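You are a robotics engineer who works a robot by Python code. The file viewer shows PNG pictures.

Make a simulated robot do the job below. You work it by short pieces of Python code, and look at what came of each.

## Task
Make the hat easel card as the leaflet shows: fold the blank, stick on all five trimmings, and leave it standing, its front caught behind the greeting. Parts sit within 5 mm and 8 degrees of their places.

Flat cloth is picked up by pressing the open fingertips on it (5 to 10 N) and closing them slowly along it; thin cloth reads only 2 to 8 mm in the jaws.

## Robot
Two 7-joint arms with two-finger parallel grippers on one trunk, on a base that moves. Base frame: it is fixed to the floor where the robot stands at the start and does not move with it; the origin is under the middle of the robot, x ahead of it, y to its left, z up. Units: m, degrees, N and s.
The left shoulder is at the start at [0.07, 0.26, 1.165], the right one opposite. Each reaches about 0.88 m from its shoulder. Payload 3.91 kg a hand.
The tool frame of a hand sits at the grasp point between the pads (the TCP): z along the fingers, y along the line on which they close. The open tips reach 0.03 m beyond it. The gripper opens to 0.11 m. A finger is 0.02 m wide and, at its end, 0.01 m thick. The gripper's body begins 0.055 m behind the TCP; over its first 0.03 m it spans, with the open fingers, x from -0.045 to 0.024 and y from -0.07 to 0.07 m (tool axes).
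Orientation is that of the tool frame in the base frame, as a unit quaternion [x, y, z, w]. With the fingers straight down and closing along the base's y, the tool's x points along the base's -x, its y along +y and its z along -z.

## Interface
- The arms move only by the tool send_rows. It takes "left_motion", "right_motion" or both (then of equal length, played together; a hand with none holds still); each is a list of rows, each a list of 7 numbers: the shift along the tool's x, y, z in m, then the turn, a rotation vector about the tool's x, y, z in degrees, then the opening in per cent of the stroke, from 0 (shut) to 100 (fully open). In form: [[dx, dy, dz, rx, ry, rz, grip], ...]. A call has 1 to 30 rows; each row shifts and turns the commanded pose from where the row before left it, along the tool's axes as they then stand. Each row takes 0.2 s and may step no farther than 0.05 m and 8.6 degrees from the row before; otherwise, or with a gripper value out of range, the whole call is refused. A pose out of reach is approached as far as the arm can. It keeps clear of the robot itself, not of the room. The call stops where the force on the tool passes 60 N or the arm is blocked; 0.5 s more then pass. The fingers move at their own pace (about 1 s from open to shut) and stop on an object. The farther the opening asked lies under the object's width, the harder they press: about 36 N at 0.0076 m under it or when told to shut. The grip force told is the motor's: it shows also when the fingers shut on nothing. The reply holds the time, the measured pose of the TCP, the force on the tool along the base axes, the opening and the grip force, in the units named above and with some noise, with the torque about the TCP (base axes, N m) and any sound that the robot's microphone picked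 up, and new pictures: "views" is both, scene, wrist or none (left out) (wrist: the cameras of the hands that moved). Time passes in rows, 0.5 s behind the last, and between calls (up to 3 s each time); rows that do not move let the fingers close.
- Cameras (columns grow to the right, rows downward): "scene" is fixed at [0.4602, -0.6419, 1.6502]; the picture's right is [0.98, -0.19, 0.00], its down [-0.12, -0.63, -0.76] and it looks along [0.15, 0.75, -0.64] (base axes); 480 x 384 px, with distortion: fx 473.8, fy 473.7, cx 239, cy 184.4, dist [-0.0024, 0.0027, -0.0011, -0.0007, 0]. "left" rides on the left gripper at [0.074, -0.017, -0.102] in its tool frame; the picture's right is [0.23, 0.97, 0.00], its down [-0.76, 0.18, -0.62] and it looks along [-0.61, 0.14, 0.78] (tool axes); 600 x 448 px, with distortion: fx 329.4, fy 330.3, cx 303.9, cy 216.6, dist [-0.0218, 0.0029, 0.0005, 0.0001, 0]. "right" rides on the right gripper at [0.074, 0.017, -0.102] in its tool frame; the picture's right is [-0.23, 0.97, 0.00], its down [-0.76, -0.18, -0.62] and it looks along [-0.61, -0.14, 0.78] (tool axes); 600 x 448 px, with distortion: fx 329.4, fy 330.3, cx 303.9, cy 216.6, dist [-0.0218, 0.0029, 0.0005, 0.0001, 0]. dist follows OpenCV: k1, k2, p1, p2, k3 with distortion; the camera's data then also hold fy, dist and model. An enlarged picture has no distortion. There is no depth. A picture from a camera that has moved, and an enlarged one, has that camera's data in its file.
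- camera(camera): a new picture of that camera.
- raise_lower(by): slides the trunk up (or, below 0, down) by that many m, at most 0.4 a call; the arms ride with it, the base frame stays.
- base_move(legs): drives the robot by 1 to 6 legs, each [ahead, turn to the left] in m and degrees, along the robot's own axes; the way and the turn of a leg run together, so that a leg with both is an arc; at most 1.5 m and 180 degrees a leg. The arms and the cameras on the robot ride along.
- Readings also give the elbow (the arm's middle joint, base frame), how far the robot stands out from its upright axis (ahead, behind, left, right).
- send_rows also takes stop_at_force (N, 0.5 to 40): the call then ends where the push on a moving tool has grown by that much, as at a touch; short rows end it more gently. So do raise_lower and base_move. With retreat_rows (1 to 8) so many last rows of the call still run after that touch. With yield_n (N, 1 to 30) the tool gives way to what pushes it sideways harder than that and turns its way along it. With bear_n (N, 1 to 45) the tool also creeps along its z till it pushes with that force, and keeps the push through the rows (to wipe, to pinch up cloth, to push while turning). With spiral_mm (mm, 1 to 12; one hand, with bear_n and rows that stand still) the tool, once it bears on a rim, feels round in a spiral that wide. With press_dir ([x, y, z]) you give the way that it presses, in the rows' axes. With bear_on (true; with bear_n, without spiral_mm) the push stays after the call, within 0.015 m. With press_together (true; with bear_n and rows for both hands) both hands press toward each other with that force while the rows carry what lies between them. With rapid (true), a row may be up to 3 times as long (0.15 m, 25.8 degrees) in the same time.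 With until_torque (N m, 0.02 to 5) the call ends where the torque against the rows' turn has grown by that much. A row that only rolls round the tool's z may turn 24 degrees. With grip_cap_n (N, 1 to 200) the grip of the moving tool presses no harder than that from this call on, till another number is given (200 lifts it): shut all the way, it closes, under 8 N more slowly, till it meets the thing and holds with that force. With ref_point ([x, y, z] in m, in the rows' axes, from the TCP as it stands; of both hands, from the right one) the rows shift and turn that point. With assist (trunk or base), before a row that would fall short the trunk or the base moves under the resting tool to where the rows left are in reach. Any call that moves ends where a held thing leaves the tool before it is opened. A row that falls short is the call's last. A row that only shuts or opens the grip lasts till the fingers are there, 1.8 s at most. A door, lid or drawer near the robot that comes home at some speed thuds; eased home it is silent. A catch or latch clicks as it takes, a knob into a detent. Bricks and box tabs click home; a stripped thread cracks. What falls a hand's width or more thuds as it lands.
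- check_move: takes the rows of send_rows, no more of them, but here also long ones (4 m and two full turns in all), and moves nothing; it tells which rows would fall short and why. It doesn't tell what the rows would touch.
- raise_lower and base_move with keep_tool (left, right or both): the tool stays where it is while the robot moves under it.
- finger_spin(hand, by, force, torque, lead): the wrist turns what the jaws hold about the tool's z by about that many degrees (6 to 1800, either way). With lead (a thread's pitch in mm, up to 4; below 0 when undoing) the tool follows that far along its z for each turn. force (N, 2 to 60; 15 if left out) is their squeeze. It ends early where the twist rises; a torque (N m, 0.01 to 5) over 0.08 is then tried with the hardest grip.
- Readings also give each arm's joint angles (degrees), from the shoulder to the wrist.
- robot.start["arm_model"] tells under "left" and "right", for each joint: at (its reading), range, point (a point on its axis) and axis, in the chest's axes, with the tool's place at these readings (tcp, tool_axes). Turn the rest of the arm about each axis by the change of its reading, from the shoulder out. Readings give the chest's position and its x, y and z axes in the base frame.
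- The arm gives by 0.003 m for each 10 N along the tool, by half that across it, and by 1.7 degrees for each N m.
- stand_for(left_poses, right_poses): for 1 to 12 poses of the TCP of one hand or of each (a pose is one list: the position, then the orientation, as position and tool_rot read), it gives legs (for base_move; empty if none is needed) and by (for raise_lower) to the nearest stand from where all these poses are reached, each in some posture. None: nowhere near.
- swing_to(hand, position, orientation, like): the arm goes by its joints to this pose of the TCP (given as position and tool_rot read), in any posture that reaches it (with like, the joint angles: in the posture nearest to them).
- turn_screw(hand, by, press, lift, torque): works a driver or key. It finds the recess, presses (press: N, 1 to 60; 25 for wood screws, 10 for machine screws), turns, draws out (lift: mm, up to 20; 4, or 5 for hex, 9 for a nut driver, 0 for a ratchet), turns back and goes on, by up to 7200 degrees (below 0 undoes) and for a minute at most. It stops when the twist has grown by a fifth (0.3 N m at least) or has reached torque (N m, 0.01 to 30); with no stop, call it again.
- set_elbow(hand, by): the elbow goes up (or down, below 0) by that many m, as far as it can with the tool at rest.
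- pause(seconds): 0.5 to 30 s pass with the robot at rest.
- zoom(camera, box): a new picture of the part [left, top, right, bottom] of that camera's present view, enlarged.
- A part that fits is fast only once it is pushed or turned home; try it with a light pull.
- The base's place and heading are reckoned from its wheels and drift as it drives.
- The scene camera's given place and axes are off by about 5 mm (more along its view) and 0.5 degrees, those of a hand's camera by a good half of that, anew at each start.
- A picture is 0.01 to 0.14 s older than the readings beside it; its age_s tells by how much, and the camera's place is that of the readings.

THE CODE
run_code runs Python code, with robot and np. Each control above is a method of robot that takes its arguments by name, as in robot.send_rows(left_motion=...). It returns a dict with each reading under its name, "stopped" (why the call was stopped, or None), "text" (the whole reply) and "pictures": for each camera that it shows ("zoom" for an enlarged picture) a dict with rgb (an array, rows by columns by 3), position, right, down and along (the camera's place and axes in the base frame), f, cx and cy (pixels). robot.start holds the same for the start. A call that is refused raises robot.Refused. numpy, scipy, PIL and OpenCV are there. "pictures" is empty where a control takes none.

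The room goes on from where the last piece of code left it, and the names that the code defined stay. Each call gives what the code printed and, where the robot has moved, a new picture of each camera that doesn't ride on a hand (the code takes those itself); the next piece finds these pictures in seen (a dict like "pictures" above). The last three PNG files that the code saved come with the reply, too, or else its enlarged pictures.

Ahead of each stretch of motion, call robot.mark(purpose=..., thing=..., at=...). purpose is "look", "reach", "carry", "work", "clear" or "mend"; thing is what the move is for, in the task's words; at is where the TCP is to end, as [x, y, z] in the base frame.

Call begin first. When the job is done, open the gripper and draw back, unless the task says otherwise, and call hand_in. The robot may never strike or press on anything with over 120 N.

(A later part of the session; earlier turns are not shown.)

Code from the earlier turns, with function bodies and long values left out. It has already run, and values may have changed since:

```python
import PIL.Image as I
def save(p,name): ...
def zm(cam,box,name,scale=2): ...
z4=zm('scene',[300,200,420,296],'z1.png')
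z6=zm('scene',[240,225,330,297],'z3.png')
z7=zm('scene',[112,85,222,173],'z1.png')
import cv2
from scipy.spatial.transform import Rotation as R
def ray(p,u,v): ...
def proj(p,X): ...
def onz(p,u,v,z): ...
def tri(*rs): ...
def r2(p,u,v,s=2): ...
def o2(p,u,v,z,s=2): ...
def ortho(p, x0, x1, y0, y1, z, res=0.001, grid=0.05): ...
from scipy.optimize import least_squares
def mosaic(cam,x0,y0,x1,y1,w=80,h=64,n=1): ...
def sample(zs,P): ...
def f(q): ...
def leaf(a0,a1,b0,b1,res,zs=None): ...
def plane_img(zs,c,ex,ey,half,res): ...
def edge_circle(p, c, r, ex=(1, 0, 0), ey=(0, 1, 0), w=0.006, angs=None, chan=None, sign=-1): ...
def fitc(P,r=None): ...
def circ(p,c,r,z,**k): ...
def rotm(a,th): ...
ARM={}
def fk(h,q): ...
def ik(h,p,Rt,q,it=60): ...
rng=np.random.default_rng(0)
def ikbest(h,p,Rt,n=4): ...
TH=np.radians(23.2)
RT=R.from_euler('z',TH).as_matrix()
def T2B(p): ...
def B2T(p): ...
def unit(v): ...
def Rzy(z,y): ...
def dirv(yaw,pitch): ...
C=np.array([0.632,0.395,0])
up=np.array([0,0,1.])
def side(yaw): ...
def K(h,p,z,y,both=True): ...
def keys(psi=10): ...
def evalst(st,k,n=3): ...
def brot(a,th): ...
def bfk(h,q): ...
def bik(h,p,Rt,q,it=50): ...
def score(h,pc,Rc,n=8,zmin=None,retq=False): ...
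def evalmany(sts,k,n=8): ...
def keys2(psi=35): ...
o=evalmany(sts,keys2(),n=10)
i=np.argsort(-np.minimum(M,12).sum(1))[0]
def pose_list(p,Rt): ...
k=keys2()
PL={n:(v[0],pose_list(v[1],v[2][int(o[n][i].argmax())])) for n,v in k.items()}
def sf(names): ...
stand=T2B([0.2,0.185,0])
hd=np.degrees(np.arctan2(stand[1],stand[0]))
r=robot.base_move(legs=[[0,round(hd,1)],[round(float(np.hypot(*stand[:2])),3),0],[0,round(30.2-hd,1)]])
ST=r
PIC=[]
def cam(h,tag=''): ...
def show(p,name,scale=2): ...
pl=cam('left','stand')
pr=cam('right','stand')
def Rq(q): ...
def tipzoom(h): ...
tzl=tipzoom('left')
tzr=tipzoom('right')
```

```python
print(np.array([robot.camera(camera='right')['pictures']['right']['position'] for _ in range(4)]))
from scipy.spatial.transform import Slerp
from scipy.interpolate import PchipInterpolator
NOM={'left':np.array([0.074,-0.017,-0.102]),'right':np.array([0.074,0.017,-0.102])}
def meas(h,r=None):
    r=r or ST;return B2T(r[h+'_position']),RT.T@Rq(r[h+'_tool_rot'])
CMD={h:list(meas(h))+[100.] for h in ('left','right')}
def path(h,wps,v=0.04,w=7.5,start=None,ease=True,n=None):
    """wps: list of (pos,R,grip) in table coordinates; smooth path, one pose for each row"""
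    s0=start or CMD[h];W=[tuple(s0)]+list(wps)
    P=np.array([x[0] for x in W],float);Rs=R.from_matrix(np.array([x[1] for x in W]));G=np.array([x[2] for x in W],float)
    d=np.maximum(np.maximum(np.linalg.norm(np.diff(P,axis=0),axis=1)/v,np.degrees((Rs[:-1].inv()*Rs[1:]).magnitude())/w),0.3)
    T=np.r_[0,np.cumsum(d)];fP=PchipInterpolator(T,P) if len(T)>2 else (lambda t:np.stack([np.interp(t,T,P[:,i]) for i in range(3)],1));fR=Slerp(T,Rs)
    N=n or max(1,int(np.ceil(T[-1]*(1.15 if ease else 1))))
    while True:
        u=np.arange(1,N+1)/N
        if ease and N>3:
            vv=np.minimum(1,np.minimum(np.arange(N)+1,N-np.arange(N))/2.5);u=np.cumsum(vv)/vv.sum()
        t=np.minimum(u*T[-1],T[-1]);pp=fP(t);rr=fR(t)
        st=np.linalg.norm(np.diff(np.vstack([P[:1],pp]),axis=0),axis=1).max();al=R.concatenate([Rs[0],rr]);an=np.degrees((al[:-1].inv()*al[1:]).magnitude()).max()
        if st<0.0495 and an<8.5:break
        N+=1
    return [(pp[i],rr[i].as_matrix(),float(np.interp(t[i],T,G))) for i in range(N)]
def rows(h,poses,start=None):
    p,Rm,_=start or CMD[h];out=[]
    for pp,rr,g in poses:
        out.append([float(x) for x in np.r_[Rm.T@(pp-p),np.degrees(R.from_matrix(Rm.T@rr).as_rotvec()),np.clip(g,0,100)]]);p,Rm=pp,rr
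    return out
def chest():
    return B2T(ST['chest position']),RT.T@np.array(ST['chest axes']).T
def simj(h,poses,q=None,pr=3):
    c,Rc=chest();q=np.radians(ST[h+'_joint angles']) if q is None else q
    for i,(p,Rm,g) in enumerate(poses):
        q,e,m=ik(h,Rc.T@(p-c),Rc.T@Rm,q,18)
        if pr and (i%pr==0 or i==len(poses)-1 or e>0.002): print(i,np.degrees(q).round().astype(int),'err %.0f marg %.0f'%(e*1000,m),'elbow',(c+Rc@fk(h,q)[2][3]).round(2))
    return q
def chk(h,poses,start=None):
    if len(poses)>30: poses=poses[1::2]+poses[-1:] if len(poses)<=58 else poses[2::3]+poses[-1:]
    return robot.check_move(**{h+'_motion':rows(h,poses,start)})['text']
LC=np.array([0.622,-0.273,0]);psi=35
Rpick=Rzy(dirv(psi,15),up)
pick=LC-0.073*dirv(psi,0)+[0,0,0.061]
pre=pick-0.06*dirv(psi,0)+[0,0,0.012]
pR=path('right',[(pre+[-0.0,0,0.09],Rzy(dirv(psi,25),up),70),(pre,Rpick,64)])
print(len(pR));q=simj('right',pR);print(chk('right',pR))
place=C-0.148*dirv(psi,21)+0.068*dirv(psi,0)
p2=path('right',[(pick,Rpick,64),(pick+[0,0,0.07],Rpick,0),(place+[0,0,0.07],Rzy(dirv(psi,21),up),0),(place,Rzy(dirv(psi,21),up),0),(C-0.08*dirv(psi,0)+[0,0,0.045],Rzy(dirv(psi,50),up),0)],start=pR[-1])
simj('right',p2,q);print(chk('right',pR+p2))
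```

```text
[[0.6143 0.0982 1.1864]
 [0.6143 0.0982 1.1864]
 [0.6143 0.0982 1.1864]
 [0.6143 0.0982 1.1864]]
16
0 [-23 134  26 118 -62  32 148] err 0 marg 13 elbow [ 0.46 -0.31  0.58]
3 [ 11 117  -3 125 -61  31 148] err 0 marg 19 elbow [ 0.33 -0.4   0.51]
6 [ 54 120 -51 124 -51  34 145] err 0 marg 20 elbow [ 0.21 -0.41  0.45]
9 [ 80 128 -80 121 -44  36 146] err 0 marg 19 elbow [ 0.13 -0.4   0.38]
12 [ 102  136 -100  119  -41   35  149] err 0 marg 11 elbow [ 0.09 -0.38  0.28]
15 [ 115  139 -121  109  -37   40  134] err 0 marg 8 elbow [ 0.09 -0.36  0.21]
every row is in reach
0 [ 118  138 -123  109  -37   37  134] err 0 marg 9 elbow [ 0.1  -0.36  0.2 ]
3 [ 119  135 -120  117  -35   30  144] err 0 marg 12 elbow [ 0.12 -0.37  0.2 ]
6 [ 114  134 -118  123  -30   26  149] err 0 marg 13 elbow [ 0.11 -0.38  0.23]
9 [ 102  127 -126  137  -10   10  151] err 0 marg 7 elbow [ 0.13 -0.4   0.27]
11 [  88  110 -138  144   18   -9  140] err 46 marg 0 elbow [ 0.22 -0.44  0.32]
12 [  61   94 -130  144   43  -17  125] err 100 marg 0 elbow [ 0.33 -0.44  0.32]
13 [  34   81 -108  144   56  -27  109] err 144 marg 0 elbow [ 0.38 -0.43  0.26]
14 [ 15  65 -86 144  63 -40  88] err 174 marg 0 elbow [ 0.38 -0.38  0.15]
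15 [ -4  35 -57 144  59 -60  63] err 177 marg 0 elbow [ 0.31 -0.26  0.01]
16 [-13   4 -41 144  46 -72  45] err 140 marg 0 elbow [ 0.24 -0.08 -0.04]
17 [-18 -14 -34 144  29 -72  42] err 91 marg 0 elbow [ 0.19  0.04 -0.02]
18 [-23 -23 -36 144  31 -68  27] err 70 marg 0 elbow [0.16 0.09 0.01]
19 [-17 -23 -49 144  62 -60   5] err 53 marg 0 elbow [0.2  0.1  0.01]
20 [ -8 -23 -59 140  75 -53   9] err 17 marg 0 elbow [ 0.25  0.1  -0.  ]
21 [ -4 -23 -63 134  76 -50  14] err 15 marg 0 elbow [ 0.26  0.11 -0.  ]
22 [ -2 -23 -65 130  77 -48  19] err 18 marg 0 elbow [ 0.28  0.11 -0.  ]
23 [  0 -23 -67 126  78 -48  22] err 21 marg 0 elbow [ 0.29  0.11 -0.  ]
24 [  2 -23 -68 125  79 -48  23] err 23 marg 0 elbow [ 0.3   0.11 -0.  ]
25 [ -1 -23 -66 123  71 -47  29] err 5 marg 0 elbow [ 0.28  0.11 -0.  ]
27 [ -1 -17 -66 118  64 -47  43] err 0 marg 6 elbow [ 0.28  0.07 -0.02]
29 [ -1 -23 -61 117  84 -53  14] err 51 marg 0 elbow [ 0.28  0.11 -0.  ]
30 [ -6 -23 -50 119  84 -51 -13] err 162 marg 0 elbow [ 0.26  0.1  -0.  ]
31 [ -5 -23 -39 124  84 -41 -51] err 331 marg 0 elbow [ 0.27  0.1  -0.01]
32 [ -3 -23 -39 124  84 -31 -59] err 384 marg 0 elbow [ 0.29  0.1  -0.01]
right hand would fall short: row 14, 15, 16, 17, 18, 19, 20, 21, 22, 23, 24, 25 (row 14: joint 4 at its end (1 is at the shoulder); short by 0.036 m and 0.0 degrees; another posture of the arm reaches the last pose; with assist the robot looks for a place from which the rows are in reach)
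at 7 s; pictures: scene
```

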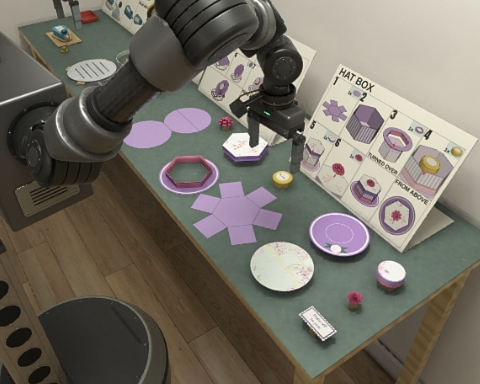

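```python
def sols(h,p,Rm,n=60,dz=0):
    c,Rc=chest();c=c+[0,0,dz];lim=ARM[h]['lim']
    q0=lim.mean(1)+rng.uniform(-.9,.9,(n,7))*(lim[:,1]-lim[:,0])/2
    q,e,m,P=bik(h,np.tile(Rc.T@(p-c),(n,1)),np.tile(Rc.T@Rm,(n,1,1)),q0,60)
    ok=e<0.002;q=np.degrees(q[ok]);m=m[ok];E=c+P[ok,3]@Rc.T;out=[]
    for i in np.argsort(-m):
        if all(np.abs(q[i]-q[j]).max()>25 for j in out): out.append(i);print('  ',q[i].round().astype(int),'marg',round(m[i]),'elbow',E[i].round(2))
    return q[out]
print('shoulder',chest()[0]+chest()[1]@[0.07,-0.26,0])
print('pick');sols('right',pick,Rpick);print('place');sols('right',place,Rzy(dirv(psi,21),up));print('release');sols('right',C-0.08*dirv(psi,0)+[0,0,0.045],Rzy(dirv(psi,50),up))
def chkw(h,wps): return robot.check_move(**{h+'_motion':rows(h,wps)})['text']
rel=(C-0.08*dirv(psi,0)+[0,0,0.045],Rzy(dirv(psi,50),up),0)
base_w=[(pre+[-0.0,0,0.09],Rzy(dirv(psi,25),up),70),(pre,Rpick,64),(pick,Rpick,64),(pick+[0,0,0.07],Rpick,0)]
for ex in (0.62,0.68,0.74):
  for yw in (15,35,60):
    mid=[(np.array([ex,-0.15,0.13]),Rzy(dirv(yw,21),up),0),(np.array([ex,0.1,0.13]),Rzy(dirv(yw,21),up),0)]
    print(ex,yw,chkw('right',base_w+mid+[(place+[0,0,0.05],Rzy(dirv(psi,21),up),0),(place,Rzy(dirv(psi,21),up),0),rel])[:170])
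```

```text
shoulder [ 0.2953 -0.0633  0.336 ]
pick
   [-40  36  61 110 -63  26 130] marg 21 elbow [ 0.15 -0.33  0.1 ]
   [  57  105 -129  111   46   29  158] marg 14 elbow [ 0.26 -0.44  0.36]
   [  20  101 -105  110   62   26  161] marg 11 elbow [ 0.32 -0.44  0.37]
   [ 124  137 -128  111  -37   30  136] marg 10 elbow [ 0.13 -0.36  0.18]
   [152  79 111 108  77  22 164] marg 7 elbow [ 0.37 -0.43  0.37]
place
   [  65   -4 -104  119  -42 -100 -138] marg 15 elbow [0.62 0.03 0.17]
   [  0 -14 -68 118  61 -44  49] marg 9 elbow [ 0.29  0.06 -0.02]
release
   [  37   -3  -79  118   14 -104  133] marg 11 elbow [0.52 0.01 0.04]
   [  96  -23 -111  115  -82  -42  -66] marg 0 elbow [0.61 0.15 0.36]
0.62 15 right hand would fall short: row 5, 6, 7, 8, 9 (row 5: joint 4 at its end (1 is at the shoulder); short by 0.048 m and 6.0 degrees; another posture of the arm reaches the
0.62 35 right hand would fall short: row 6, 7, 8, 9 (row 6: joint 4 at its end (1 is at the shoulder); short by 0.226 m and 0.0 degrees; another posture of the arm reaches the la
0.62 60 right hand would fall short: row 6, 7, 8, 9 (row 6: joint 4 at its end (1 is at the shoulder); short by 0.07 m and 0.0 degrees; another posture of the arm reaches the las
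0.68 15 right hand would fall short: row 6, 7, 8, 9 (row 6: joint 4 at its end (1 is at the shoulder); short by 0.246 m and 0.0 degrees; another posture of the arm reaches the la
0.68 35 right hand would fall short: row 6, 7, 8, 9 (row 6: joint 4 at its end (1 is at the shoulder); short by 0.104 m and 0.0 degrees; another posture of the arm reaches the la
0.68 60 right hand would fall short: row 7, 8, 9 (row 7: the arm would meet the robot's body; short by 0.103 m and 9.0 degrees; another posture of the arm reaches the last pose; 
0.74 15 right hand would fall short: row 6, 7, 8, 9 (row 6: joint 5, 7 at its end (1 is at the shoulder); short by 0.011 m and 0.0 degrees; another posture of the arm reaches the
0.74 35 right hand would fall short: row 7, 8, 9 (row 7: the arm would meet the robot's body; short by 0.174 m and 0.0 degrees; another posture of the arm reaches the last pose; 
0.74 60 right hand would fall short: row 7, 8, 9 (row 7: the arm would meet the robot's body; short by 0.086 m and 8.0 degrees; another posture of the arm reaches the last pose;
at 7 s; pictures: scene
```

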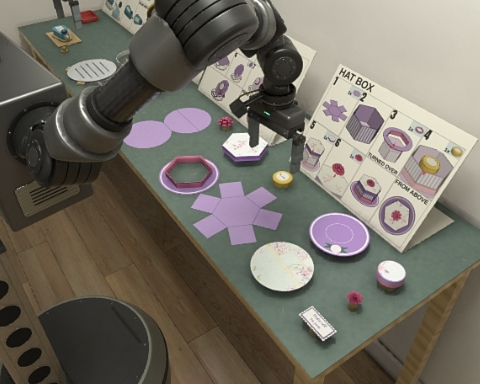

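```python
dn=-up
Rpick=Rzy(dirv(psi,15),dn)
print('pick');sols('right',pick,Rpick);print('place');sols('right',place,Rzy(dirv(psi,21),dn));print('release');sols('right',C-0.08*dirv(psi,0)+[0,0,0.045],Rzy(dirv(psi,50),dn))
rel=(C-0.08*dirv(psi,0)+[0,0,0.045],Rzy(dirv(psi,50),dn),0)
base_w=[(pre+[-0.0,0,0.09],Rzy(dirv(psi,25),dn),70),(pre,Rpick,64),(pick,Rpick,64),(pick+[0,0,0.07],Rpick,0)]
for ex in (0.62,0.68,0.74):
  for yw in (15,35,60):
    mid=[(np.array([ex,-0.15,0.13]),Rzy(dirv(yw,21),dn),0),(np.array([ex,0.1,0.13]),Rzy(dirv(yw,21),dn),0)]
    print(ex,yw,chkw('right',base_w+mid+[(place+[0,0,0.05],Rzy(dirv(psi,21),dn),0),(place,Rzy(dirv(psi,21),dn),0),rel])[:170])
```

```text
pick
   [-41  36  60 110 -60  26 -50] marg 24 elbow [ 0.15 -0.33  0.11]
   [  18  101 -103  110   63   26  -18] marg 21 elbow [ 0.32 -0.44  0.37]
   [  58  106 -129  111   45   29  -23] marg 18 elbow [ 0.26 -0.44  0.36]
   [  99  123 -136  112    2   32  -34] marg 11 elbow [ 0.15 -0.41  0.28]
   [151  79 112 108  77  22 -16] marg 7 elbow [ 0.37 -0.43  0.37]
place
   [  66   -5 -106  119  -38 -100   41] marg 15 elbow [0.63 0.03 0.18]
   [   2  -13  -70  117   64  -44 -130] marg 10 elbow [ 0.3   0.05 -0.02]
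release
   [  32   -4  -71  118    0 -104  -42] marg 11 elbow [0.49 0.02 0.02]
   [  94  -22 -110  115  -84  -43  114] marg 0 elbow [0.61 0.15 0.35]
0.62 15 right hand would fall short: row 1, 5, 6, 7, 8, 9 (row 1: joint 2, 4 at its end (1 is at the shoulder); short by 0.159 m and 77.0 degrees; another posture of the arm reac
0.62 35 right hand would fall short: row 1, 6, 7, 8, 9 (row 1: joint 2, 4 at its end (1 is at the shoulder); short by 0.159 m and 77.0 degrees; another posture of the arm reaches
0.62 60 right hand would fall short: row 1, 6, 7, 8, 9 (row 1: joint 2, 4 at its end (1 is at the shoulder); short by 0.159 m and 77.0 degrees; another posture of the arm reaches
0.68 15 right hand would fall short: row 1, 6, 7, 8, 9 (row 1: joint 2, 4 at its end (1 is at the shoulder); short by 0.159 m and 77.0 degrees; another posture of the arm reaches
0.68 35 right hand would fall short: row 1, 6, 7, 8, 9 (row 1: joint 2, 4 at its end (1 is at the shoulder); short by 0.159 m and 77.0 degrees; another posture of the arm reaches
0.68 60 right hand would fall short: row 1, 7, 8, 9 (row 1: joint 2, 4 at its end (1 is at the shoulder); short by 0.159 m and 77.0 degrees; another posture of the arm reaches th
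0.74 15 right hand would fall short: row 1, 9 (row 1: joint 2, 4 at its end (1 is at the shoulder); short by 0.159 m and 77.0 degrees; another posture of the arm reaches the last
0.74 35 right hand would fall short: row 1, 7, 8, 9 (row 1: joint 2, 4 at its end (1 is at the shoulder); short by 0.159 m and 77.0 degrees; another posture of the arm reaches th
0.74 60 right hand would fall short: row 1, 7, 8, 9 (row 1: joint 2, 4 at its end (1 is at the shoulder); short by 0.159 m and 77.0 degrees; another posture of the arm reaches th
at 7 s; pictures: scene
```

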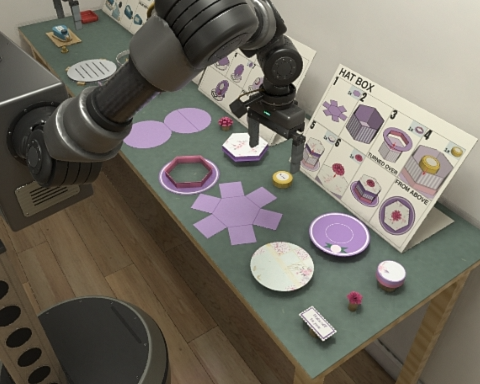

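```python
def manifold(h,p,Rm,c,Rc,n=150):
    lim=ARM[h]['lim'];q=lim.mean(1)+rng.uniform(-.9,.9,(n,7))*(lim[:,1]-lim[:,0])/2
    pc=np.tile(Rc.T@(p-c),(n,1));Rt=np.tile(Rc.T@Rm,(n,1,1))
    for k in range(41):
        x,Rr,P,A=bfk(h,q)
        e=np.concatenate([pc-x,0.25*R.from_matrix(Rt@Rr.transpose(0,2,1)).as_rotvec()],1)
        if k==40:break
        J=np.concatenate([np.cross(A,x[:,None]-P),0.25*A],2).transpose(0,2,1)
        Ji=J.transpose(0,2,1)@np.linalg.inv(J@J.transpose(0,2,1)+(3e-3 if k<20 else 1e-4)*np.eye(6))
        dq=np.einsum('nij,nj->ni',Ji,e);dq*=np.minimum(1,0.5/np.abs(dq).max(1))[:,None];q=q+dq
    q=(q+np.pi)%(2*np.pi)-np.pi
    m=np.degrees(np.minimum(q-lim[:,0],lim[:,1]-q).min(1))
    pts=np.stack([(P[:,2]+P[:,3])/2,P[:,3],(P[:,3]+P[:,4])/2,P[:,4],P[:,5]],1)
    W=c+pts@Rc.T
    tab=np.hypot(np.maximum(0.52-W[...,0],0),np.maximum(W[...,2]-0.0,0)).min(1)
    bx=np.maximum(np.abs(pts[...,0])-0.15,0);by=np.maximum(np.abs(pts[...,1])-0.17,0);bz=np.maximum(pts[...,2]*-1-0.14,0)
    body=np.sqrt(bx**2+by**2+bz**2)[:,1:].min(1)
    ok=(np.linalg.norm(e,axis=1)<0.001)&(m>0)
    return np.degrees(q[ok]),m[ok],tab[ok],body[ok],W[ok,1]
def best(h,p,Rm,hd=None,dz=0,xy=None,n=150):
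    c,Rc=chest();c=c+[0,0,dz]
    if xy is not None:c[:2]=xy
    if hd is not None:Rc=R.from_euler('z',hd,degrees=True).as_matrix()
    q,m,tab,body,E=manifold(h,np.array(p),Rm,c,Rc,n)
    if not len(q):return -99,None,None
    sc=np.minimum(m,np.minimum((tab-0.07)*400,(body-0.06)*400));i=sc.argmax()
    return round(sc[i]),q[i].round().astype(int),E[i].round(2)
for hd in (7,17,27):
  for dz in (0,0.1):
    print('heading',hd,'dz',dz)
    for nm,p,Rm in (('pick',pick,Rpick),('place',place,Rzy(dirv(psi,21),dn)),('rel',rel[0],rel[1]),('grpick',[0.59,-0.424,0.06],Rzy(dirv(90,80),[1,0,0])),('grplace',C+[-0.037,0,0.033],Rzy(dirv(90,80),[1,0,0]))):
        print('   ',nm,*best('right',p,Rm,hd,dz))
```

```text
heading 7 dz 0
    pick 27 [  41  103 -120  110   55   27  -20] [ 0.29 -0.44  0.37]
    place 16 [  75   -7 -118  119  -13  -99   32] [0.64 0.05 0.23]
    rel 9 [  19  -12  -53  118  -35 -106  -31] [ 0.42  0.05 -0.  ]
    grpick 30 [ 119   35  117   95   53   26 -122] [ 0.59 -0.27  0.47]
    grplace 5 [  95  -18 -105   83  -65    3  -71] [0.63 0.12 0.36]
heading 7 dz 0.1
    pick 26 [-40  36  45  95 -54  30 -65] [ 0.16 -0.32  0.2 ]
    place 22 [ 13  -1 -85 103  62 -39 -97] [ 0.38 -0.02  0.07]
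    rel 25 [ 37   2 -93 108  28 -89 -47] [ 0.52 -0.01  0.13]
    grpick 20 [ -45  115  -22   91  -15   25 -152] [ 0.47 -0.39  0.52]
    grplace 6 [ 71 -17 -93  70 -76 -19 -90] [0.61 0.12 0.32]
heading 17 dz 0
    pick 15 [-51  27  73 107 -63  33 -54] [ 0.16 -0.3   0.13]
    place 11 [   0  -12  -66  124   72  -40 -138] [ 0.32  0.06 -0.03]
    rel 4 [  16   -7  -46  125  -37 -111  -28] [ 0.44  0.06 -0.01]
    grpick 35 [ 135   49  108   98   40   28 -133] [ 0.59 -0.29  0.49]
    grplace 17 [  94   -6 -104   95  -67   -2  -62] [0.67 0.14 0.35]
heading 17 dz 0.1
    pick 19 [-45  26  62  91 -65  33 -73] [ 0.18 -0.29  0.19]
    place 23 [   2    0  -71  109   61  -34 -107] [ 0.35 -0.01  0.06]
    rel 21 [ 37  10 -86 116   1 -94 -19] [ 0.57 -0.01  0.14]
    grpick 26 [ 105   53  121   88   56   15 -124] [ 0.63 -0.29  0.47]
    grplace 17 [  78   -6 -103   85  -67  -14  -74] [0.66 0.13 0.35]
heading 27 dz 0
    pick 11 [-54  18  86 101 -73  37 -62] [ 0.19 -0.27  0.13]
    place 7 [  -4  -10  -61  131   76  -36 -143] [ 0.32  0.07 -0.03]
    rel 0 [  86   -4 -141  133   84 -115  -25] [0.69 0.2  0.28]
    grpick 27 [ -38  120  -93   95   51   27 -134] [ 0.62 -0.27  0.47]
    grplace 26 [ 100    3 -113  107  -57   -3  -50] [0.71 0.17 0.39]
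heading 27 dz 0.1
    pick 13 [-53  20  70  86 -67  40 -78] [ 0.21 -0.27  0.22]
    place 20 [ -11   -3  -53  116   53  -27 -115] [ 0.31 -0.    0.06]
    rel 16 [ 39  18 -88 122   1 -99  -9] [0.62 0.01 0.15]
    grpick 37 [ 126   69  107   88   47   20 -133] [ 0.62 -0.3   0.49]
    grplace 25 [  86    2 -116   98  -56  -13  -59] [0.71 0.17 0.4 ]
at 7 s; pictures: none, as the robot has not moved
```

```python
robot.mark(purpose='reach',thing='liner',at=list(T2B(pick).round(3)))
ST=robot.raise_lower(by=0.09);print(ST['text'])
CMD={h:list(meas(h))+[100.] for h in ('left','right')}
def jpath(h,q1,q0=None,n=8):
    c,Rc=chest();q0=np.array(ST[h+'_joint angles']) if q0 is None else np.array(q0)
    for u in np.linspace(0,1,n+1):
        x,Rm,P,A=fk(h,np.radians(q0+(np.array(q1)-q0)*u));print('  ',(c+Rc@x).round(3),'z',(Rc@Rm)[:,2].round(2),'y',(Rc@Rm)[:,1].round(2),'elbow',(c+Rc@P[3]).round(2))
pre2=pick-0.075*dirv(psi,0)+[0,0,0.05]
qs=sols('right',pre2,Rzy(dirv(psi,18),dn))
c,Rc=chest()
qa=np.degrees(ik('right',Rc.T@(pre2-c),Rc.T@Rzy(dirv(psi,18),dn),np.radians([41,90,-110,105,55,27,-20]),30)[0]);print(qa.round())
jpath('right',qa)
```

```text
t: 8.4
left_position: [0.2358, 0.8692, 1.2077]
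left_tool_rot: [-0.258, 0.966, 0.0, -0.001]
left_force: [-0.2, -0.3, 0.2]
left_torque: [0.01, 0.01, 0.01]
left_finger_gap: 0.11
left_gripper_force: 0.0
left_joint angles: [-16.8, 134.1, 18.5, 109.8, -69.6, 37.5, 130.8]
left_elbow: [-0.0009, 0.7907, 1.5025]
right_position: [0.6887, 0.1194, 1.174]
right_tool_rot: [-0.258, 0.966, 0.0, -0.001]
right_force: [0.2, 0.5, 0.7]
right_torque: [0.01, 0.0, 0.05]
right_finger_gap: 0.1102
right_gripper_force: 0.0
right_joint angles: [-23.4, 141.8, 20.2, 116.9, -54.2, 34.4, 148.7]
right_elbow: [0.5393, -0.0652, 1.5234]
trunk travel left (down, up): [-0.765, 0.175]
robot x, y, heading: [0.1094, 0.2459, 29.9]
stands out: [0.494, 0.284, 0.608, 0.567]
chest position: [0.1087, 0.2489, 1.2552]
chest axes: [[0.8669, 0.4985, -0.0007], [-0.4985, 0.8669, -0.0001], [0.0005, 0.0004, 1.0]]
   [-49  36  63 100 -65  34 -63] marg 17 elbow [ 0.12 -0.33  0.22]
   [ 105  132 -134  104  -17   42  -46] marg 13 elbow [ 0.11 -0.38  0.34]
   [   3   95 -107   97   82   28  -13] marg 2 elbow [ 0.33 -0.44  0.43]
   [164  86  90  97  84  27 -12] marg 0 elbow [ 0.34 -0.44  0.42]
[   7.   95. -110.   97.   81.   28.  -13.]
   [ 0.681 -0.161  0.344] z [-0.  0. -1.] y [-0.12  0.99  0.  ] elbow [ 0.47 -0.27  0.69]
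   [ 0.691 -0.199  0.31 ] z [ 0.06  0.21 -0.98] y [-0.36  0.92  0.17] elbow [ 0.45 -0.31  0.67]
   [ 0.693 -0.238  0.278] z [ 0.17  0.38 -0.91] y [-0.58  0.78  0.21] elbow [ 0.43 -0.35  0.65]
   [ 0.685 -0.278  0.244] z [ 0.3   0.49 -0.81] y [-0.76  0.64  0.11] elbow [ 0.4  -0.38  0.62]
   [ 0.665 -0.313  0.21 ] z [ 0.44  0.56 -0.7 ] y [-0.85  0.51 -0.12] elbow [ 0.38 -0.4   0.58]
   [ 0.634 -0.341  0.176] z [ 0.56  0.58 -0.59] y [-0.83  0.39 -0.4 ] elbow [ 0.36 -0.42  0.54]
   [ 0.593 -0.357  0.146] z [ 0.66  0.57 -0.49] y [-0.7   0.24 -0.67] elbow [ 0.35 -0.43  0.5 ]
   [ 0.548 -0.363  0.123] z [ 0.73  0.56 -0.4 ] y [-0.5   0.05 -0.86] elbow [ 0.34 -0.44  0.46]
   [ 0.501 -0.358  0.111] z [ 0.78  0.55 -0.31] y [-0.25 -0.18 -0.95] elbow [ 0.33 -0.44  0.43]
at 8 s; pictures: scene
```

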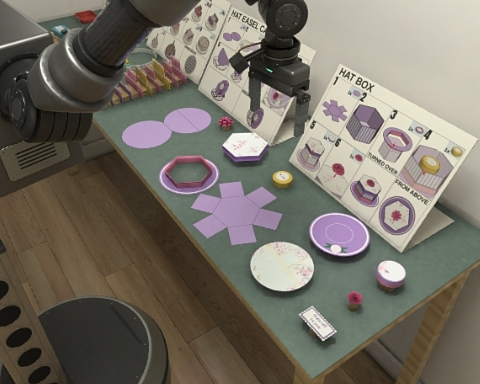

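```python
CAMNOM={'left':(NOM['left'],),'right':(NOM['right'],)}
def camaxes(h):
    s=1 if h=='right' else -1
    al=unit([-0.6060,-0.1428*s,0.7825]);rt=unit([-0.2290*s,0.9734,0]);rt=unit(rt-al*(al@rt));return np.stack([rt,np.cross(al,rt),al],1)
ZS=[]
def zoom(h,box,tag='',name=None,scale=2):
    p=dict(robot.zoom(camera=h,box=[int(round(b)) for b in box])['pictures']['zoom']);p['hand']=h;p['tag']=tag;ZS.append(p)
    if name: show(p,name,scale)
    return p
pl2=cam('left','high');pr2=cam('right','high');show(pl2,'left.png');show(pr2,'right.png')
def jwps(h,q1,n=5,g=64):
    c,Rc=chest();q0=np.array(ST[h+'_joint angles']);out=[]
    for u in np.linspace(0,1,n+1)[1:]:
        x,Rm,P,A=fk(h,np.radians(q0+(np.array(q1)-q0)*u));out.append((c+Rc@x,Rc@Rm,g))
    return out
w0=jwps('right',qa,4)
base_w=w0+[(pre,Rpick,64),(pick,Rpick,64),(pick+[0,0,0.07],Rpick,0)]
for ex in (0.6,0.68,0.74):
  for yw in (15,35,60):
    mid=[(np.array([ex,-0.15,0.13]),Rzy(dirv(yw,21),dn),0),(np.array([ex,0.1,0.13]),Rzy(dirv(yw,21),dn),0)]
    print(ex,yw,chkw('right',base_w+mid+[(place+[0,0,0.05],Rzy(dirv(psi,21),dn),0),(place,Rzy(dirv(psi,21),dn),0),rel])[:170])
```

```text
0.6 15 right hand would fall short: row 9, 10, 12 (row 9: joint 4 at its end (1 is at the shoulder); short by 0.21 m and 0.0 degrees; another posture of the arm reaches the last
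0.6 35 right hand would fall short: row 9, 10, 12 (row 9: joint 4 at its end (1 is at the shoulder); short by 0.083 m and 0.0 degrees; another posture of the arm reaches the las
0.6 60 right hand would fall short: row 12 (row 12: the arm would meet the robot's body; short by 0.008 m and 18.0 degrees; another posture of the arm reaches the last pose; wit
0.68 15 right hand would fall short: row 12 (row 12: the arm would meet the robot's body; short by 0.008 m and 18.0 degrees; another posture of the arm reaches the last pose; wit
0.68 35 right hand would fall short: row 12 (row 12: the arm would meet the robot's body; short by 0.006 m and 14.0 degrees; another posture of the arm reaches the last pose; wit
0.68 60 right hand would fall short: row 12 (row 12: the arm would meet the robot's body; short by 0.008 m and 17.0 degrees; another posture of the arm reaches the last pose; wit
0.74 15 right hand would fall short: row 12 (row 12: the arm would meet the robot's body; short by 0.008 m and 18.0 degrees; another posture of the arm reaches the last pose; wit
0.74 35 right hand would fall short: row 12 (row 12: the arm would meet the robot's body; short by 0.008 m and 18.0 degrees; another posture of the arm reaches the last pose; wit
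0.74 60 right hand would fall short: row 12 (row 12: the arm would meet the robot's body; short by 0.008 m and 18.0 degrees; another posture of the arm reaches the last pose; wit
at 8 s; pictures: scene, left.png, right.png
```

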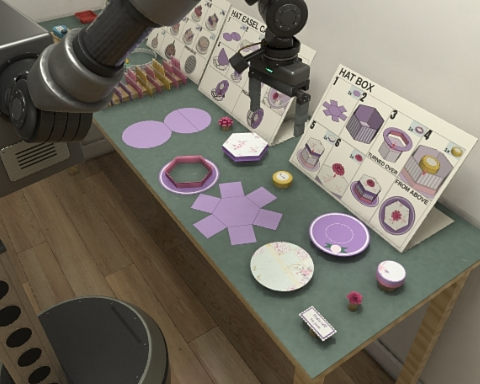

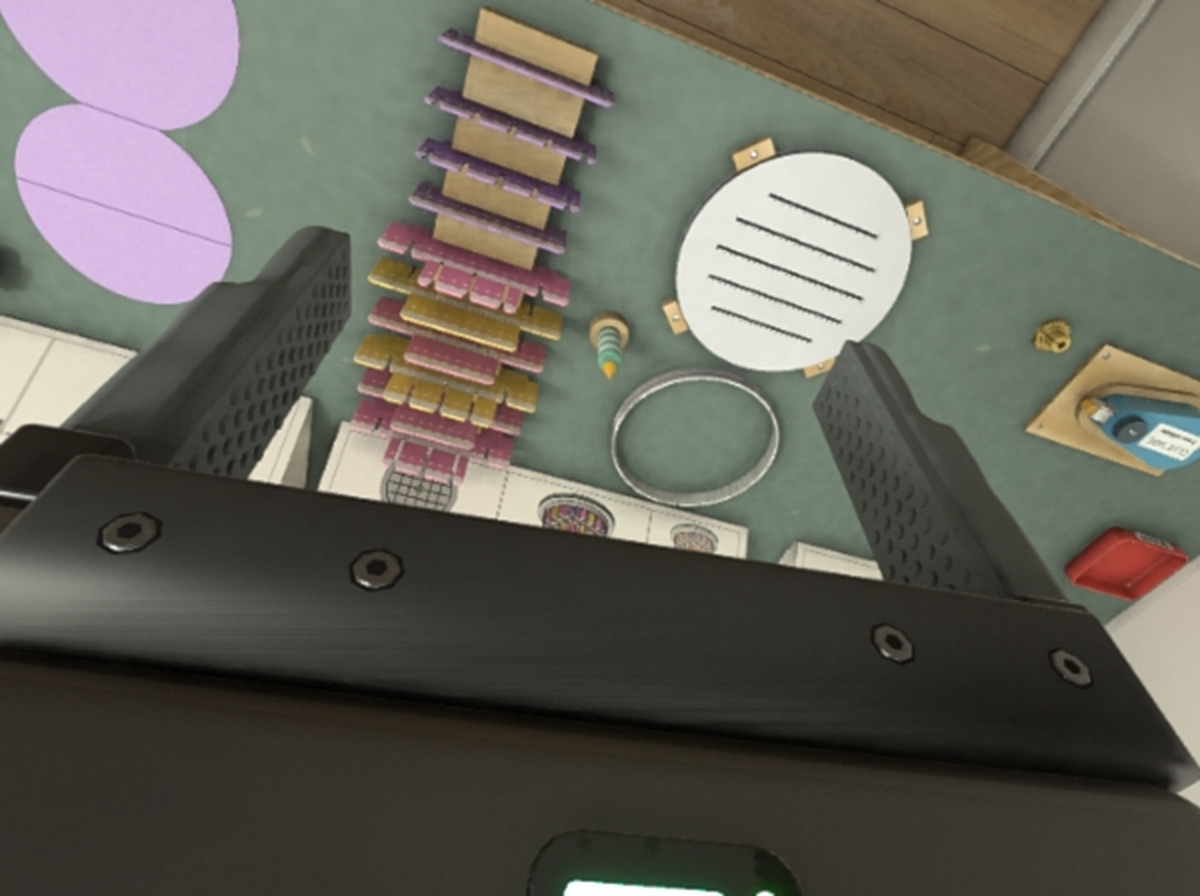

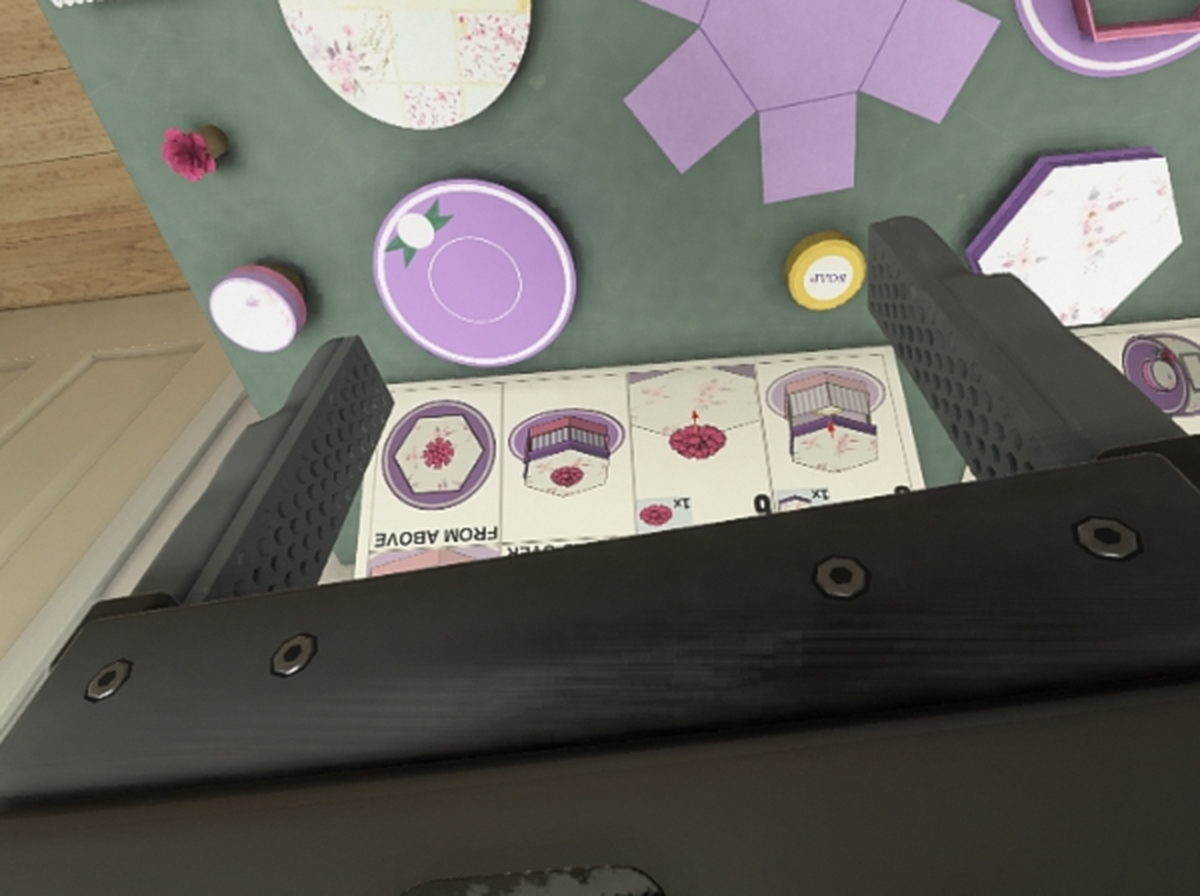

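```python
COR={'left':np.zeros(6),'right':np.zeros(6),'scene':np.zeros(6)}
def fix(p,c=None,hand=None):
    """picture in table coordinates with the camera correction applied"""
    h=hand or p.get('hand','scene');c=COR[h] if c is None else c
    Rc=np.stack([p['right'],p['down'],p['along']],1);U,_,Vt=np.linalg.svd(Rc);Rc=RT.T@U@Vt
    q=dict(p);q['position']=B2T(p['position'])+Rc@c[:3];Rn=Rc@R.from_rotvec(c[3:]).as_matrix()
    q['right'],q['down'],q['along']=Rn.T;return q
def rays(p,uv):
    uv=np.array(uv,float).reshape(-1,2);fy=p.get('fy',p['f'])
    if p.get('dist') is not None:
        xy=cv2.undistortPoints(uv[:,None],np.array([[p['f'],0,p['cx']],[0,fy,p['cy']],[0,0,1.]]),np.array(p['dist'],float))[:,0]
    else: xy=(uv-[p['cx'],p['cy']])/[p['f'],fy]
    return np.c_[xy,np.ones(len(xy))]
def hit(p,xy,z=None,c=None,n=None):
    d=xy@np.stack([p['right'],p['down'],p['along']]);o=p['position']
    if z is not None: c=np.array([0,0,z]);n=up
    return o+d*(((c-o)@n)/(d@n))[:,None]
PURP=[1,-1.6,1]
def rim(p,c,r,chan=None,angs=None,ws=(0.012,0.004),tol=0.0007):
    f=fix(p);c=np.array(c,float)
    for w in ws:
        P,u=edge_circle(f,c,r,w=w,chan=chan,angs=angs)
        # RANSAC with near-known radius
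        bestk=None
        for it in range(200):
            s=P[rng.choice(len(P),3,replace=False),:2]
            A=2*(s[1:]-s[0]);b=(s[1:]**2).sum(1)-(s[0]**2).sum()
            if abs(np.linalg.det(A))<1e-5: continue
            cc=np.linalg.solve(A,b);rr=np.linalg.norm(s[0]-cc)
            if abs(rr-r)>0.003: continue
            k=np.abs(np.linalg.norm(P[:,:2]-cc,axis=1)-rr)<tol
            if bestk is None or k.sum()>bestk.sum():bestk=k
        q,e=fitc(P[bestk]);c[:2]=q[:2];r=q[2]
    return u[bestk],q,e
OBS=[]  # (picture, circle name, normalised rays)
CIR={'base':[0.632,0.395,0.001,0.075],'front':[0.7735,0.392,0.001,0.075],'liner':[0.622,-0.273,0.032,0.068],'brim':[0.789,-0.274,0.032,0.069]}
def addc(p,nm,chan=None,angs=None,**k):
    c=CIR[nm];u,q,e=rim(p,c[:3],c[3],chan,angs,**k);OBS.append((p,nm,rays(p,u)));print(p.get('hand','scene'),p.get('tag',''),nm,len(u),q,round(e,2))
zL=zoom('left',[0,0,150,160],'high');zR1=zoom('right',[130,0,280,80],'high');zR2=zoom('right',[175,80,305,190],'high')
for p in (z7,pl,zL):
    addc(p,'base',PURP);addc(p,'front',PURP)
for p in (z6,pr,zR1): addc(p,'liner')
for p in (z4,pr,zR2): addc(p,'brim',PURP)
FING=[(tzl[0],'left',-1,1,(319,70)),(tzl[1],'left',1,1,(297,73)),(tzl[1],'left',1,-1,(190,273)),(tzl[0],'left',-1,-1,(323,309)),
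      (tzr[0],'right',-1,1,(266,56)),(tzr[0],'right',-1,-1,(376,260)),(tzr[1],'right',1,1,(288,37)),(tzr[1],'right',1,-1,(285,291))]
PTS=[]
def BA(verbose=True):
    names=list(CIR);pics=[]
    for p,_,_ in OBS:
        key=tuple(np.round(p['position'],4))
        if p.get('hand','scene')!='scene' and key not in pics:pics.append(key)
    def un(x):
        cor={h:x[6*i:6*i+6] for i,h in enumerate(('left','right','scene'))};g=x[18:21];cs=x[21:21+4*len(names)].reshape(-1,4);nu=x[21+4*len(names):].reshape(-1,6)
        return cor,g,cs,nu
    def f(x):
        cor,g,cs,nu=un(x);res=[]
        for p,nm,xy in OBS:
            h=p.get('hand','scene');c=cor[h].copy()
            if h!='scene': c+=nu[pics.index(tuple(np.round(p['position'],4)))]
            cc=cs[names.index(nm)];P=hit(fix(p,c),xy,cc[2])
            res.append((np.linalg.norm(P[:,:2]-cc[:2],axis=1)-cc[3])/0.0002/np.sqrt(len(xy)/8))
        for z,h,sy,sx,uv in FING:
            Rn=camaxes(h)@R.from_rotvec(cor[h][3:]).as_matrix();o=NOM[h]+camaxes(h)@cor[h][:3]
            X=Rn.T@(np.array([sx*g[0],sy*g[1],g[2]])-o);res.append((X[:2]/X[2]-rays(z,[uv])[0,:2])*z['f']/(3 if sx>0 else 6))
        for h in ('left','right'): res+=[cor[h][:3]/0.003,cor[h][3:]/0.005]
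        res+=[cor['scene'][:3]/0.01,cor['scene'][3:]/0.012,(g-[0.01,0.0555,0.03])/[0.0005,0.001,0.0005],(nu/[.0005,.0005,.0005,.001,.001,.001]).ravel()]
        b,fr=cs[0],cs[1]
        res.append(np.array([(b[2]-fr[2])/1e-4,(b[3]-0.075)/3e-4,(fr[3]-0.075)/3e-4,(cs[2,3]-0.068)/5e-4,(cs[3,3]-0.069)/5e-4,(cs[2,2]-b[2]-0.03)/1e-3,(cs[3,2]-cs[2,2])/1e-3]+[(cs[names.index(n),j]-v)/s for n,j,v,s in PRI]))
        return np.concatenate(res)
    x0=np.r_[COR['left'],COR['right'],COR['scene'],0.01,0.0555,0.03,np.array([CIR[n] for n in names]).ravel(),np.zeros(6*len(pics))]
    s=least_squares(f,x0,x_scale=0.001);cor,g,cs,nu=un(s.x);sd=un(np.sqrt(np.diag(np.linalg.inv(s.jac.T@s.jac))))
    for h in cor:COR[h]=cor[h];print(h,(cor[h][:3]*1000).round(1),np.degrees(cor[h][3:]).round(2))
    for i,n in enumerate(names):CIR[n]=list(cs[i]);print(n,cs[i],'+-',(sd[2][i]*1000).round(1))
    print('finger',g,'cost',round(2*s.cost,1))
PRI=[]
BA()
```

```text
scene  base 107 [0.621  0.3909 0.075 ] 0.14
scene  front 106 [0.764  0.3891 0.0752] 0.18
left stand base 35 [0.628  0.4126 0.0697] 0.37
left stand front 50 [0.7679 0.4048 0.0741] 0.22
left high base 48 [0.6282 0.4055 0.0744] 0.05
left high front 101 [0.7698 0.4021 0.0745] 0.08
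scene  liner 120 [ 0.6224 -0.2729  0.068 ] 0.09
right stand liner 62 [ 0.6243 -0.2627  0.0667] 0.08
right high liner 66 [ 0.6272 -0.2639  0.0674] 0.01
scene  brim 120 [ 0.7901 -0.2725  0.0692] 0.18
right stand brim 101 [ 0.7884 -0.2635  0.0677] 0.13
right high brim 120 [ 0.793  -0.2647  0.0683] 0.01
left [ 0.4  1.9 -0.9] [0.11 0.12 0.05]
right [-0.   2.2  2. ] [-0.08  0.03 -0.03]
scene [-0.1 -5.   1. ] [-0.17  0.11  0.26]
base [ 0.6295  0.4028 -0.0068  0.0754] +- [1.1 0.6 1.8 0.1]
front [ 0.7739  0.3995 -0.0066  0.0757] +- [1.2 0.6 1.8 0.1]
liner [ 0.6296 -0.2661  0.0231  0.0688] +- [1.  0.7 1.8 0.2]
brim [ 0.7989 -0.2669  0.0232  0.0698] +- [1.2 0.8 1.9 0.2]
finger [0.0099 0.0567 0.0301] cost 505.6
at 8 s; pictures: 134_zoom.png, 135_zoom.png, 136_zoom.png
```

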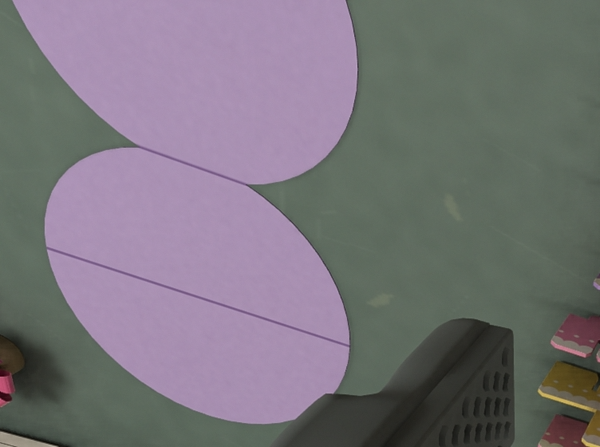

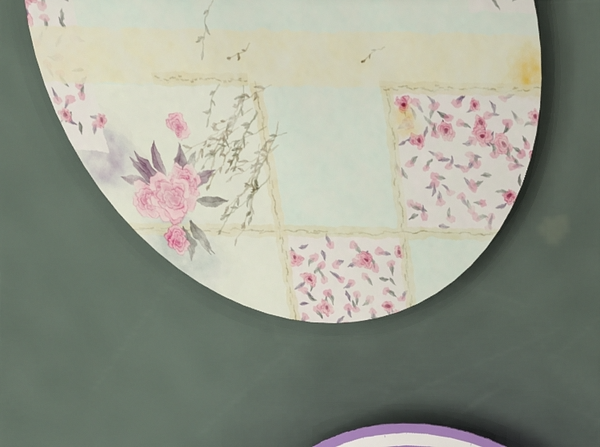

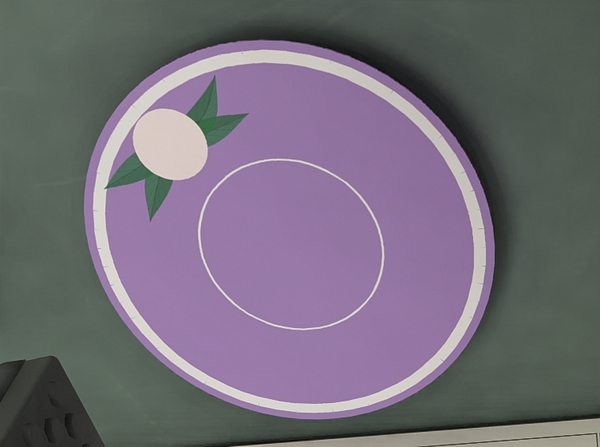

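```python
OBS[:]=[o for o in OBS if o[0] is not pl]
BA()
for p,nm,xy in OBS:
    cc=np.array(CIR[nm]);P=hit(fix(p),xy,cc[2]);q,e=fitc(P);print(p.get('hand','scene'),p.get('tag',''),nm,((q-cc[[0,1,3]])*1000).round(2),round(e,2))
```

```text
left [ 0.3  2.1 -0.8] [0.17 0.16 0.15]
right [-0.3  2.3  2.7] [ 0.04  0.12 -0.04]
scene [ 1.9 -3.8  5.8] [-0.12  0.01  0.29]
base [ 0.63    0.4023 -0.007   0.0755] +- [1.2 0.7 1.8 0.1]
front [ 0.7734  0.399  -0.007   0.0755] +- [1.3 0.7 1.8 0.1]
liner [ 0.6296 -0.2657  0.0233  0.0685] +- [1.  0.7 1.8 0.2]
brim [ 0.7982 -0.2663  0.0231  0.0695] +- [1.2 0.8 1.9 0.2]
finger [0.0099 0.0565 0.03  ] cost 72.1
scene  base [ 0.03 -0.01  0.02] 0.13
scene  front [-0.    0.01  0.  ] 0.15
left high base [-0.15  0.27  0.08] 0.05
left high front [-0.    0.24  0.05] 0.07
scene  liner [0.01 0.   0.  ] 0.03
right stand liner [-1.2   0.12 -0.18] 0.08
right high liner [ 1.44 -0.38  0.16] 0.01
scene  brim [-0.01  0.01  0.04] 0.09
right stand brim [-1.74  0.09 -0.19] 0.14
right high brim [ 1.9  -0.38  0.09] 0.02
at 8 s; pictures: none, as the robot has not moved
```

```python
ZTAB=-0.007
C=np.array([CIR['base'][0],CIR['base'][1],ZTAB]);LC=np.array([CIR['liner'][0],CIR['liner'][1],ZTAB])
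def go(left=None,right=None,quiet=False,**kw):
    """run pose lists (table coordinates) on one or both hands"""
    global ST
    P={h:list(p) for h,p in (('left',left),('right',right)) if p is not None};n=max(len(p) for p in P.values())
    for h in P: P[h]+=[P[h][-1]]*(n-len(P[h]))
    nch=int(np.ceil(n/30));sz=int(np.ceil(n/nch))
    for i in range(0,n,sz):
        ST=robot.send_rows(**{h+'_motion':rows(h,P[h][i:i+sz]) for h in P},**kw)
        for h in P: CMD[h]=list(P[h][min(i+sz,n)-1])
        if ST['stopped']:
            print('STOPPED:',ST['stopped'])
            for h in P: CMD[h][:2]=meas(h)
            break
    if not quiet: rep(*P)
    return ST
def rep(*hs):
    for h in hs or ('left','right'):
        p,Rm=meas(h);print(h,'p',p,'err mm',((p-CMD[h][0])*1000).round(1),'deg',np.degrees(R.from_matrix(Rm@CMD[h][1].T).as_rotvec()).round(1),'F',(RT.T@ST[h+'_force']).round(1),'gap',ST[h+'_finger_gap'],'grip',ST[h+'_gripper_force'],'\n   q',ST[h+'_joint angles'],'elbow',B2T(ST[h+'_elbow']).round(2))
    ex=[l for l in ST['text'].split('\n') if not l.startswith(('left_','right_','t:','trunk','robot x','stands','chest'))]
    if ex:print(ex)
def mark(purpose,thing,p): robot.mark(purpose=purpose,thing=thing,at=[round(float(x),3) for x in T2B(p)])
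def Rzx(z,x):
    z=unit(z);x=np.array(x,float);x=unit(x-z*(x@z));return np.stack([x,np.cross(z,x),z],1)
pick=LC-0.073*dirv(psi,0)+[0,0,0.061]
pre=pick-0.06*dirv(psi,0)+[0,0,0.02]
c,Rc=chest()
qa=np.degrees(ik('right',Rc.T@(pre-c),Rc.T@Rpick,np.radians([41,100,-120,105,55,27,-20]),30)[0]);print(qa.round())
w0=jwps('right',qa,4,64)
w0=[(p+[0,0,dz],Rm,g) for (p,Rm,g),dz in zip(w0[:-1],(0.01,0.03,0.035))]+[(pre,Rpick,64)]
pR=path('right',w0)
Rhov=Rzx(dirv(-35,80),dirv(145,0));hov=C+[-0.03,0.025,0.215]
pL=path('left',[(hov,Rhov,100)],n=len(pR))
print(len(pR),len(pL),chk('right',pR),chk('left',pL))
for p,Rm,g in pR[::3]:print(p.round(3),Rm[:,2].round(2),Rm[:,1].round(2))
simj('left',pL,pr=8)
```

```text
[ -9.  88. -91.  92.  80.  27. -13.]
24 24 every row is in reach every row is in reach
[ 0.683 -0.166  0.339] [ 0.02  0.03 -1.  ] [-0.15  0.99  0.02]
[ 0.701 -0.195  0.307] [ 0.12  0.23 -0.97] [-0.4   0.9   0.16]
[ 0.706 -0.23   0.274] [ 0.21  0.42 -0.88] [-0.64  0.74  0.21]
[ 0.698 -0.271  0.244] [ 0.37  0.52 -0.77] [-0.8   0.59  0.02]
[ 0.683 -0.307  0.212] [ 0.49  0.59 -0.64] [-0.86  0.45 -0.25]
[ 0.644 -0.337  0.175] [ 0.62  0.59 -0.52] [-0.77  0.32 -0.56]
[ 0.598 -0.342  0.135] [ 0.71  0.58 -0.41] [-0.58  0.14 -0.8 ]
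[ 0.545 -0.342  0.092] [ 0.77  0.55 -0.31] [-0.33 -0.06 -0.94]
0 [-16 135  17 111 -66  37 132] err 0 marg 12 elbow [0.31 0.72 0.68]
8 [-28 134  32 126 -60  25 142] err 0 marg 13 elbow [0.36 0.73 0.65]
16 [-45 141  45 133 -53  10 146] err 0 marg 6 elbow [0.44 0.7  0.63]
21 [-57 147  54 133 -54   2 146] err 5 marg 0 elbow [0.5  0.67 0.59]
22 [-59 147  57 133 -55   0 146] err 10 marg 0 elbow [0.51 0.67 0.58]
23 [-61 147  58 133 -56   0 146] err 12 marg 0 elbow [0.51 0.67 0.57]
at 8 s; pictures: scene
```

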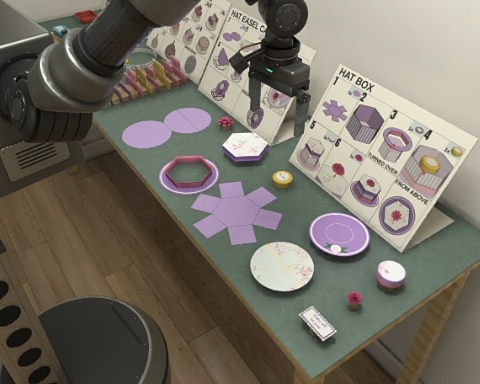

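```python
def lst(h,p,Rm,dz=0,n=300,sep=22):
    c,Rc=chest();q,m,tab,body,E=manifold(h,np.array(p),Rm,c+[0,0,dz],Rc,n)
    sc=np.minimum(m,np.minimum((tab-0.07)*400,(body-0.06)*400));out=[]
    for i in np.argsort(-sc):
        if sc[i]>0 and all(np.abs(q[i]-q[j]).max()>sep for j in out) and len(out)<5: out.append(i);print('    ',q[i].round().astype(int),'score',round(sc[i]),'elbow',E[i].round(2))
    return q[out]
for nm,p,Rm in (('hover',hov,Rhov),('hover0',hov,Rzx(dirv(0,80),dirv(180,0))),('press',C+[0,0,0.03],Rzx(dirv(-35,80),dirv(145,0))),('tip',C+[0.226,0,0.03],Rzx(dn,dirv(180,0))),('top',C+[0.16,0,0.15],Rzx(dn,dirv(180,0))),('front',C+[-0.02,0,0.08],Rzx(dirv(0,80),dirv(180,0)))):
    print(nm);lst('left',p,Rm)
```

```text
hover
     [ 126   26 -133  133  -45    0  146] score 11 elbow [0.51 0.63 0.61]
     [ 112   34 -111  133  -66    0  146] score 11 elbow [0.52 0.67 0.54]
hover0
press
     [  86   27 -117  113  -57  -20  130] score 27 elbow [0.57 0.64 0.39]
     [ 73  31 -95 112 -74 -25 126] score 10 elbow [0.54 0.65 0.32]
     [ 100   17 -141  114  -34  -16  136] score 6 elbow [0.59 0.58 0.46]
tip
     [ 63  -3 -11  22 -57 -80  58] score 20 elbow [0.59 0.47 0.28]
     [ 52  -7  -2  43 -27 -96  28] score 16 elbow [0.55 0.44 0.22]
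     [ 50  -8  -6  47  -5 -97   9] score 15 elbow [0.55 0.43 0.21]
     [ 50 -10 -10  46  17 -97  -9] score 13 elbow [0.55 0.42 0.21]
     [ 54 -13 -11  37  41 -93 -31] score 10 elbow [0.56 0.4  0.23]
top
     [ 103    9 -123   73  -64   20  148] score 20 elbow [0.6  0.53 0.49]
     [  93   12 -101   67  -82    7  138] score 2 elbow [0.6  0.55 0.44]
     [ 112    3 -146   79  -38   31  163] score 1 elbow [0.6  0.49 0.54]
front
at 8 s; pictures: none, as the robot has not moved
```

```python
def swing(h,p,Rm,like=None):
    global ST
    kw=dict(hand=h,position=[float(x) for x in T2B(p)],orientation=[float(x) for x in R.from_matrix(RT@Rm).as_quat()])
    if like is not None: kw['like']=[float(x) for x in like]
    ST=robot.swing_to(**kw);CMD[h][:2]=[np.array(p,float),Rm]
    if ST['stopped']: print('STOPPED',ST['stopped']);CMD[h][:2]=meas(h)
    rep(h)
Rhov=Rzx(dirv(-50,85),dirv(130,0));hov=C+[-0.015,0.045,0.2]
qh=lst('left',hov,Rhov);jpath('left',qh[0],n=5)
mark('reach','liner',pre)
go(right=pR)
pr3=cam('right','preliner');show(pr3,'right.png')
```

```text
[ 113   33 -117  126  -63    5  123] score 18 elbow [0.52 0.67 0.54]
     [ 97  37 -93 125 -83   3 122] score 1 elbow [0.53 0.69 0.47]
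   [0.559 0.706 0.378] z [-0. -0. -1.] y [-0.12  0.99  0.  ] elbow [0.31 0.73 0.68]
   [0.488 0.767 0.304] z [ 0.15 -0.21 -0.97] y [-0.31  0.92 -0.24] elbow [0.2  0.8  0.58]
   [0.506 0.699 0.202] z [ 0.2  -0.46 -0.87] y [-0.21  0.84 -0.49] elbow [0.21 0.83 0.45]
   [0.564 0.563 0.162] z [ 0.1  -0.59 -0.8 ] y [ 0.1   0.8  -0.59] elbow [0.32 0.82 0.37]
   [0.594 0.454 0.169] z [-0.03 -0.47 -0.88] y [ 0.49  0.76 -0.42] elbow [0.45 0.76 0.41]
   [0.615 0.447 0.193] z [ 0.06 -0.07 -1.  ] y [ 0.77  0.64 -0.  ] elbow [0.52 0.67 0.54]
right p [ 0.5218 -0.3412  0.0724] err mm [ 1.1  0.8 -1.6] deg [ 0.  -0.5  0.2] F [ 0.7 -0.1  0. ] gap 0.0704 grip 0.0 
   q [17.2, 87.8, -117.9, 92.2, 82.1, 25.9, -12.5] elbow [ 0.34 -0.44  0.38]
["right joints allow a turn about the tool's z of: [180.0, -160.0]"]
at 14 s; pictures: scene, right.png
```

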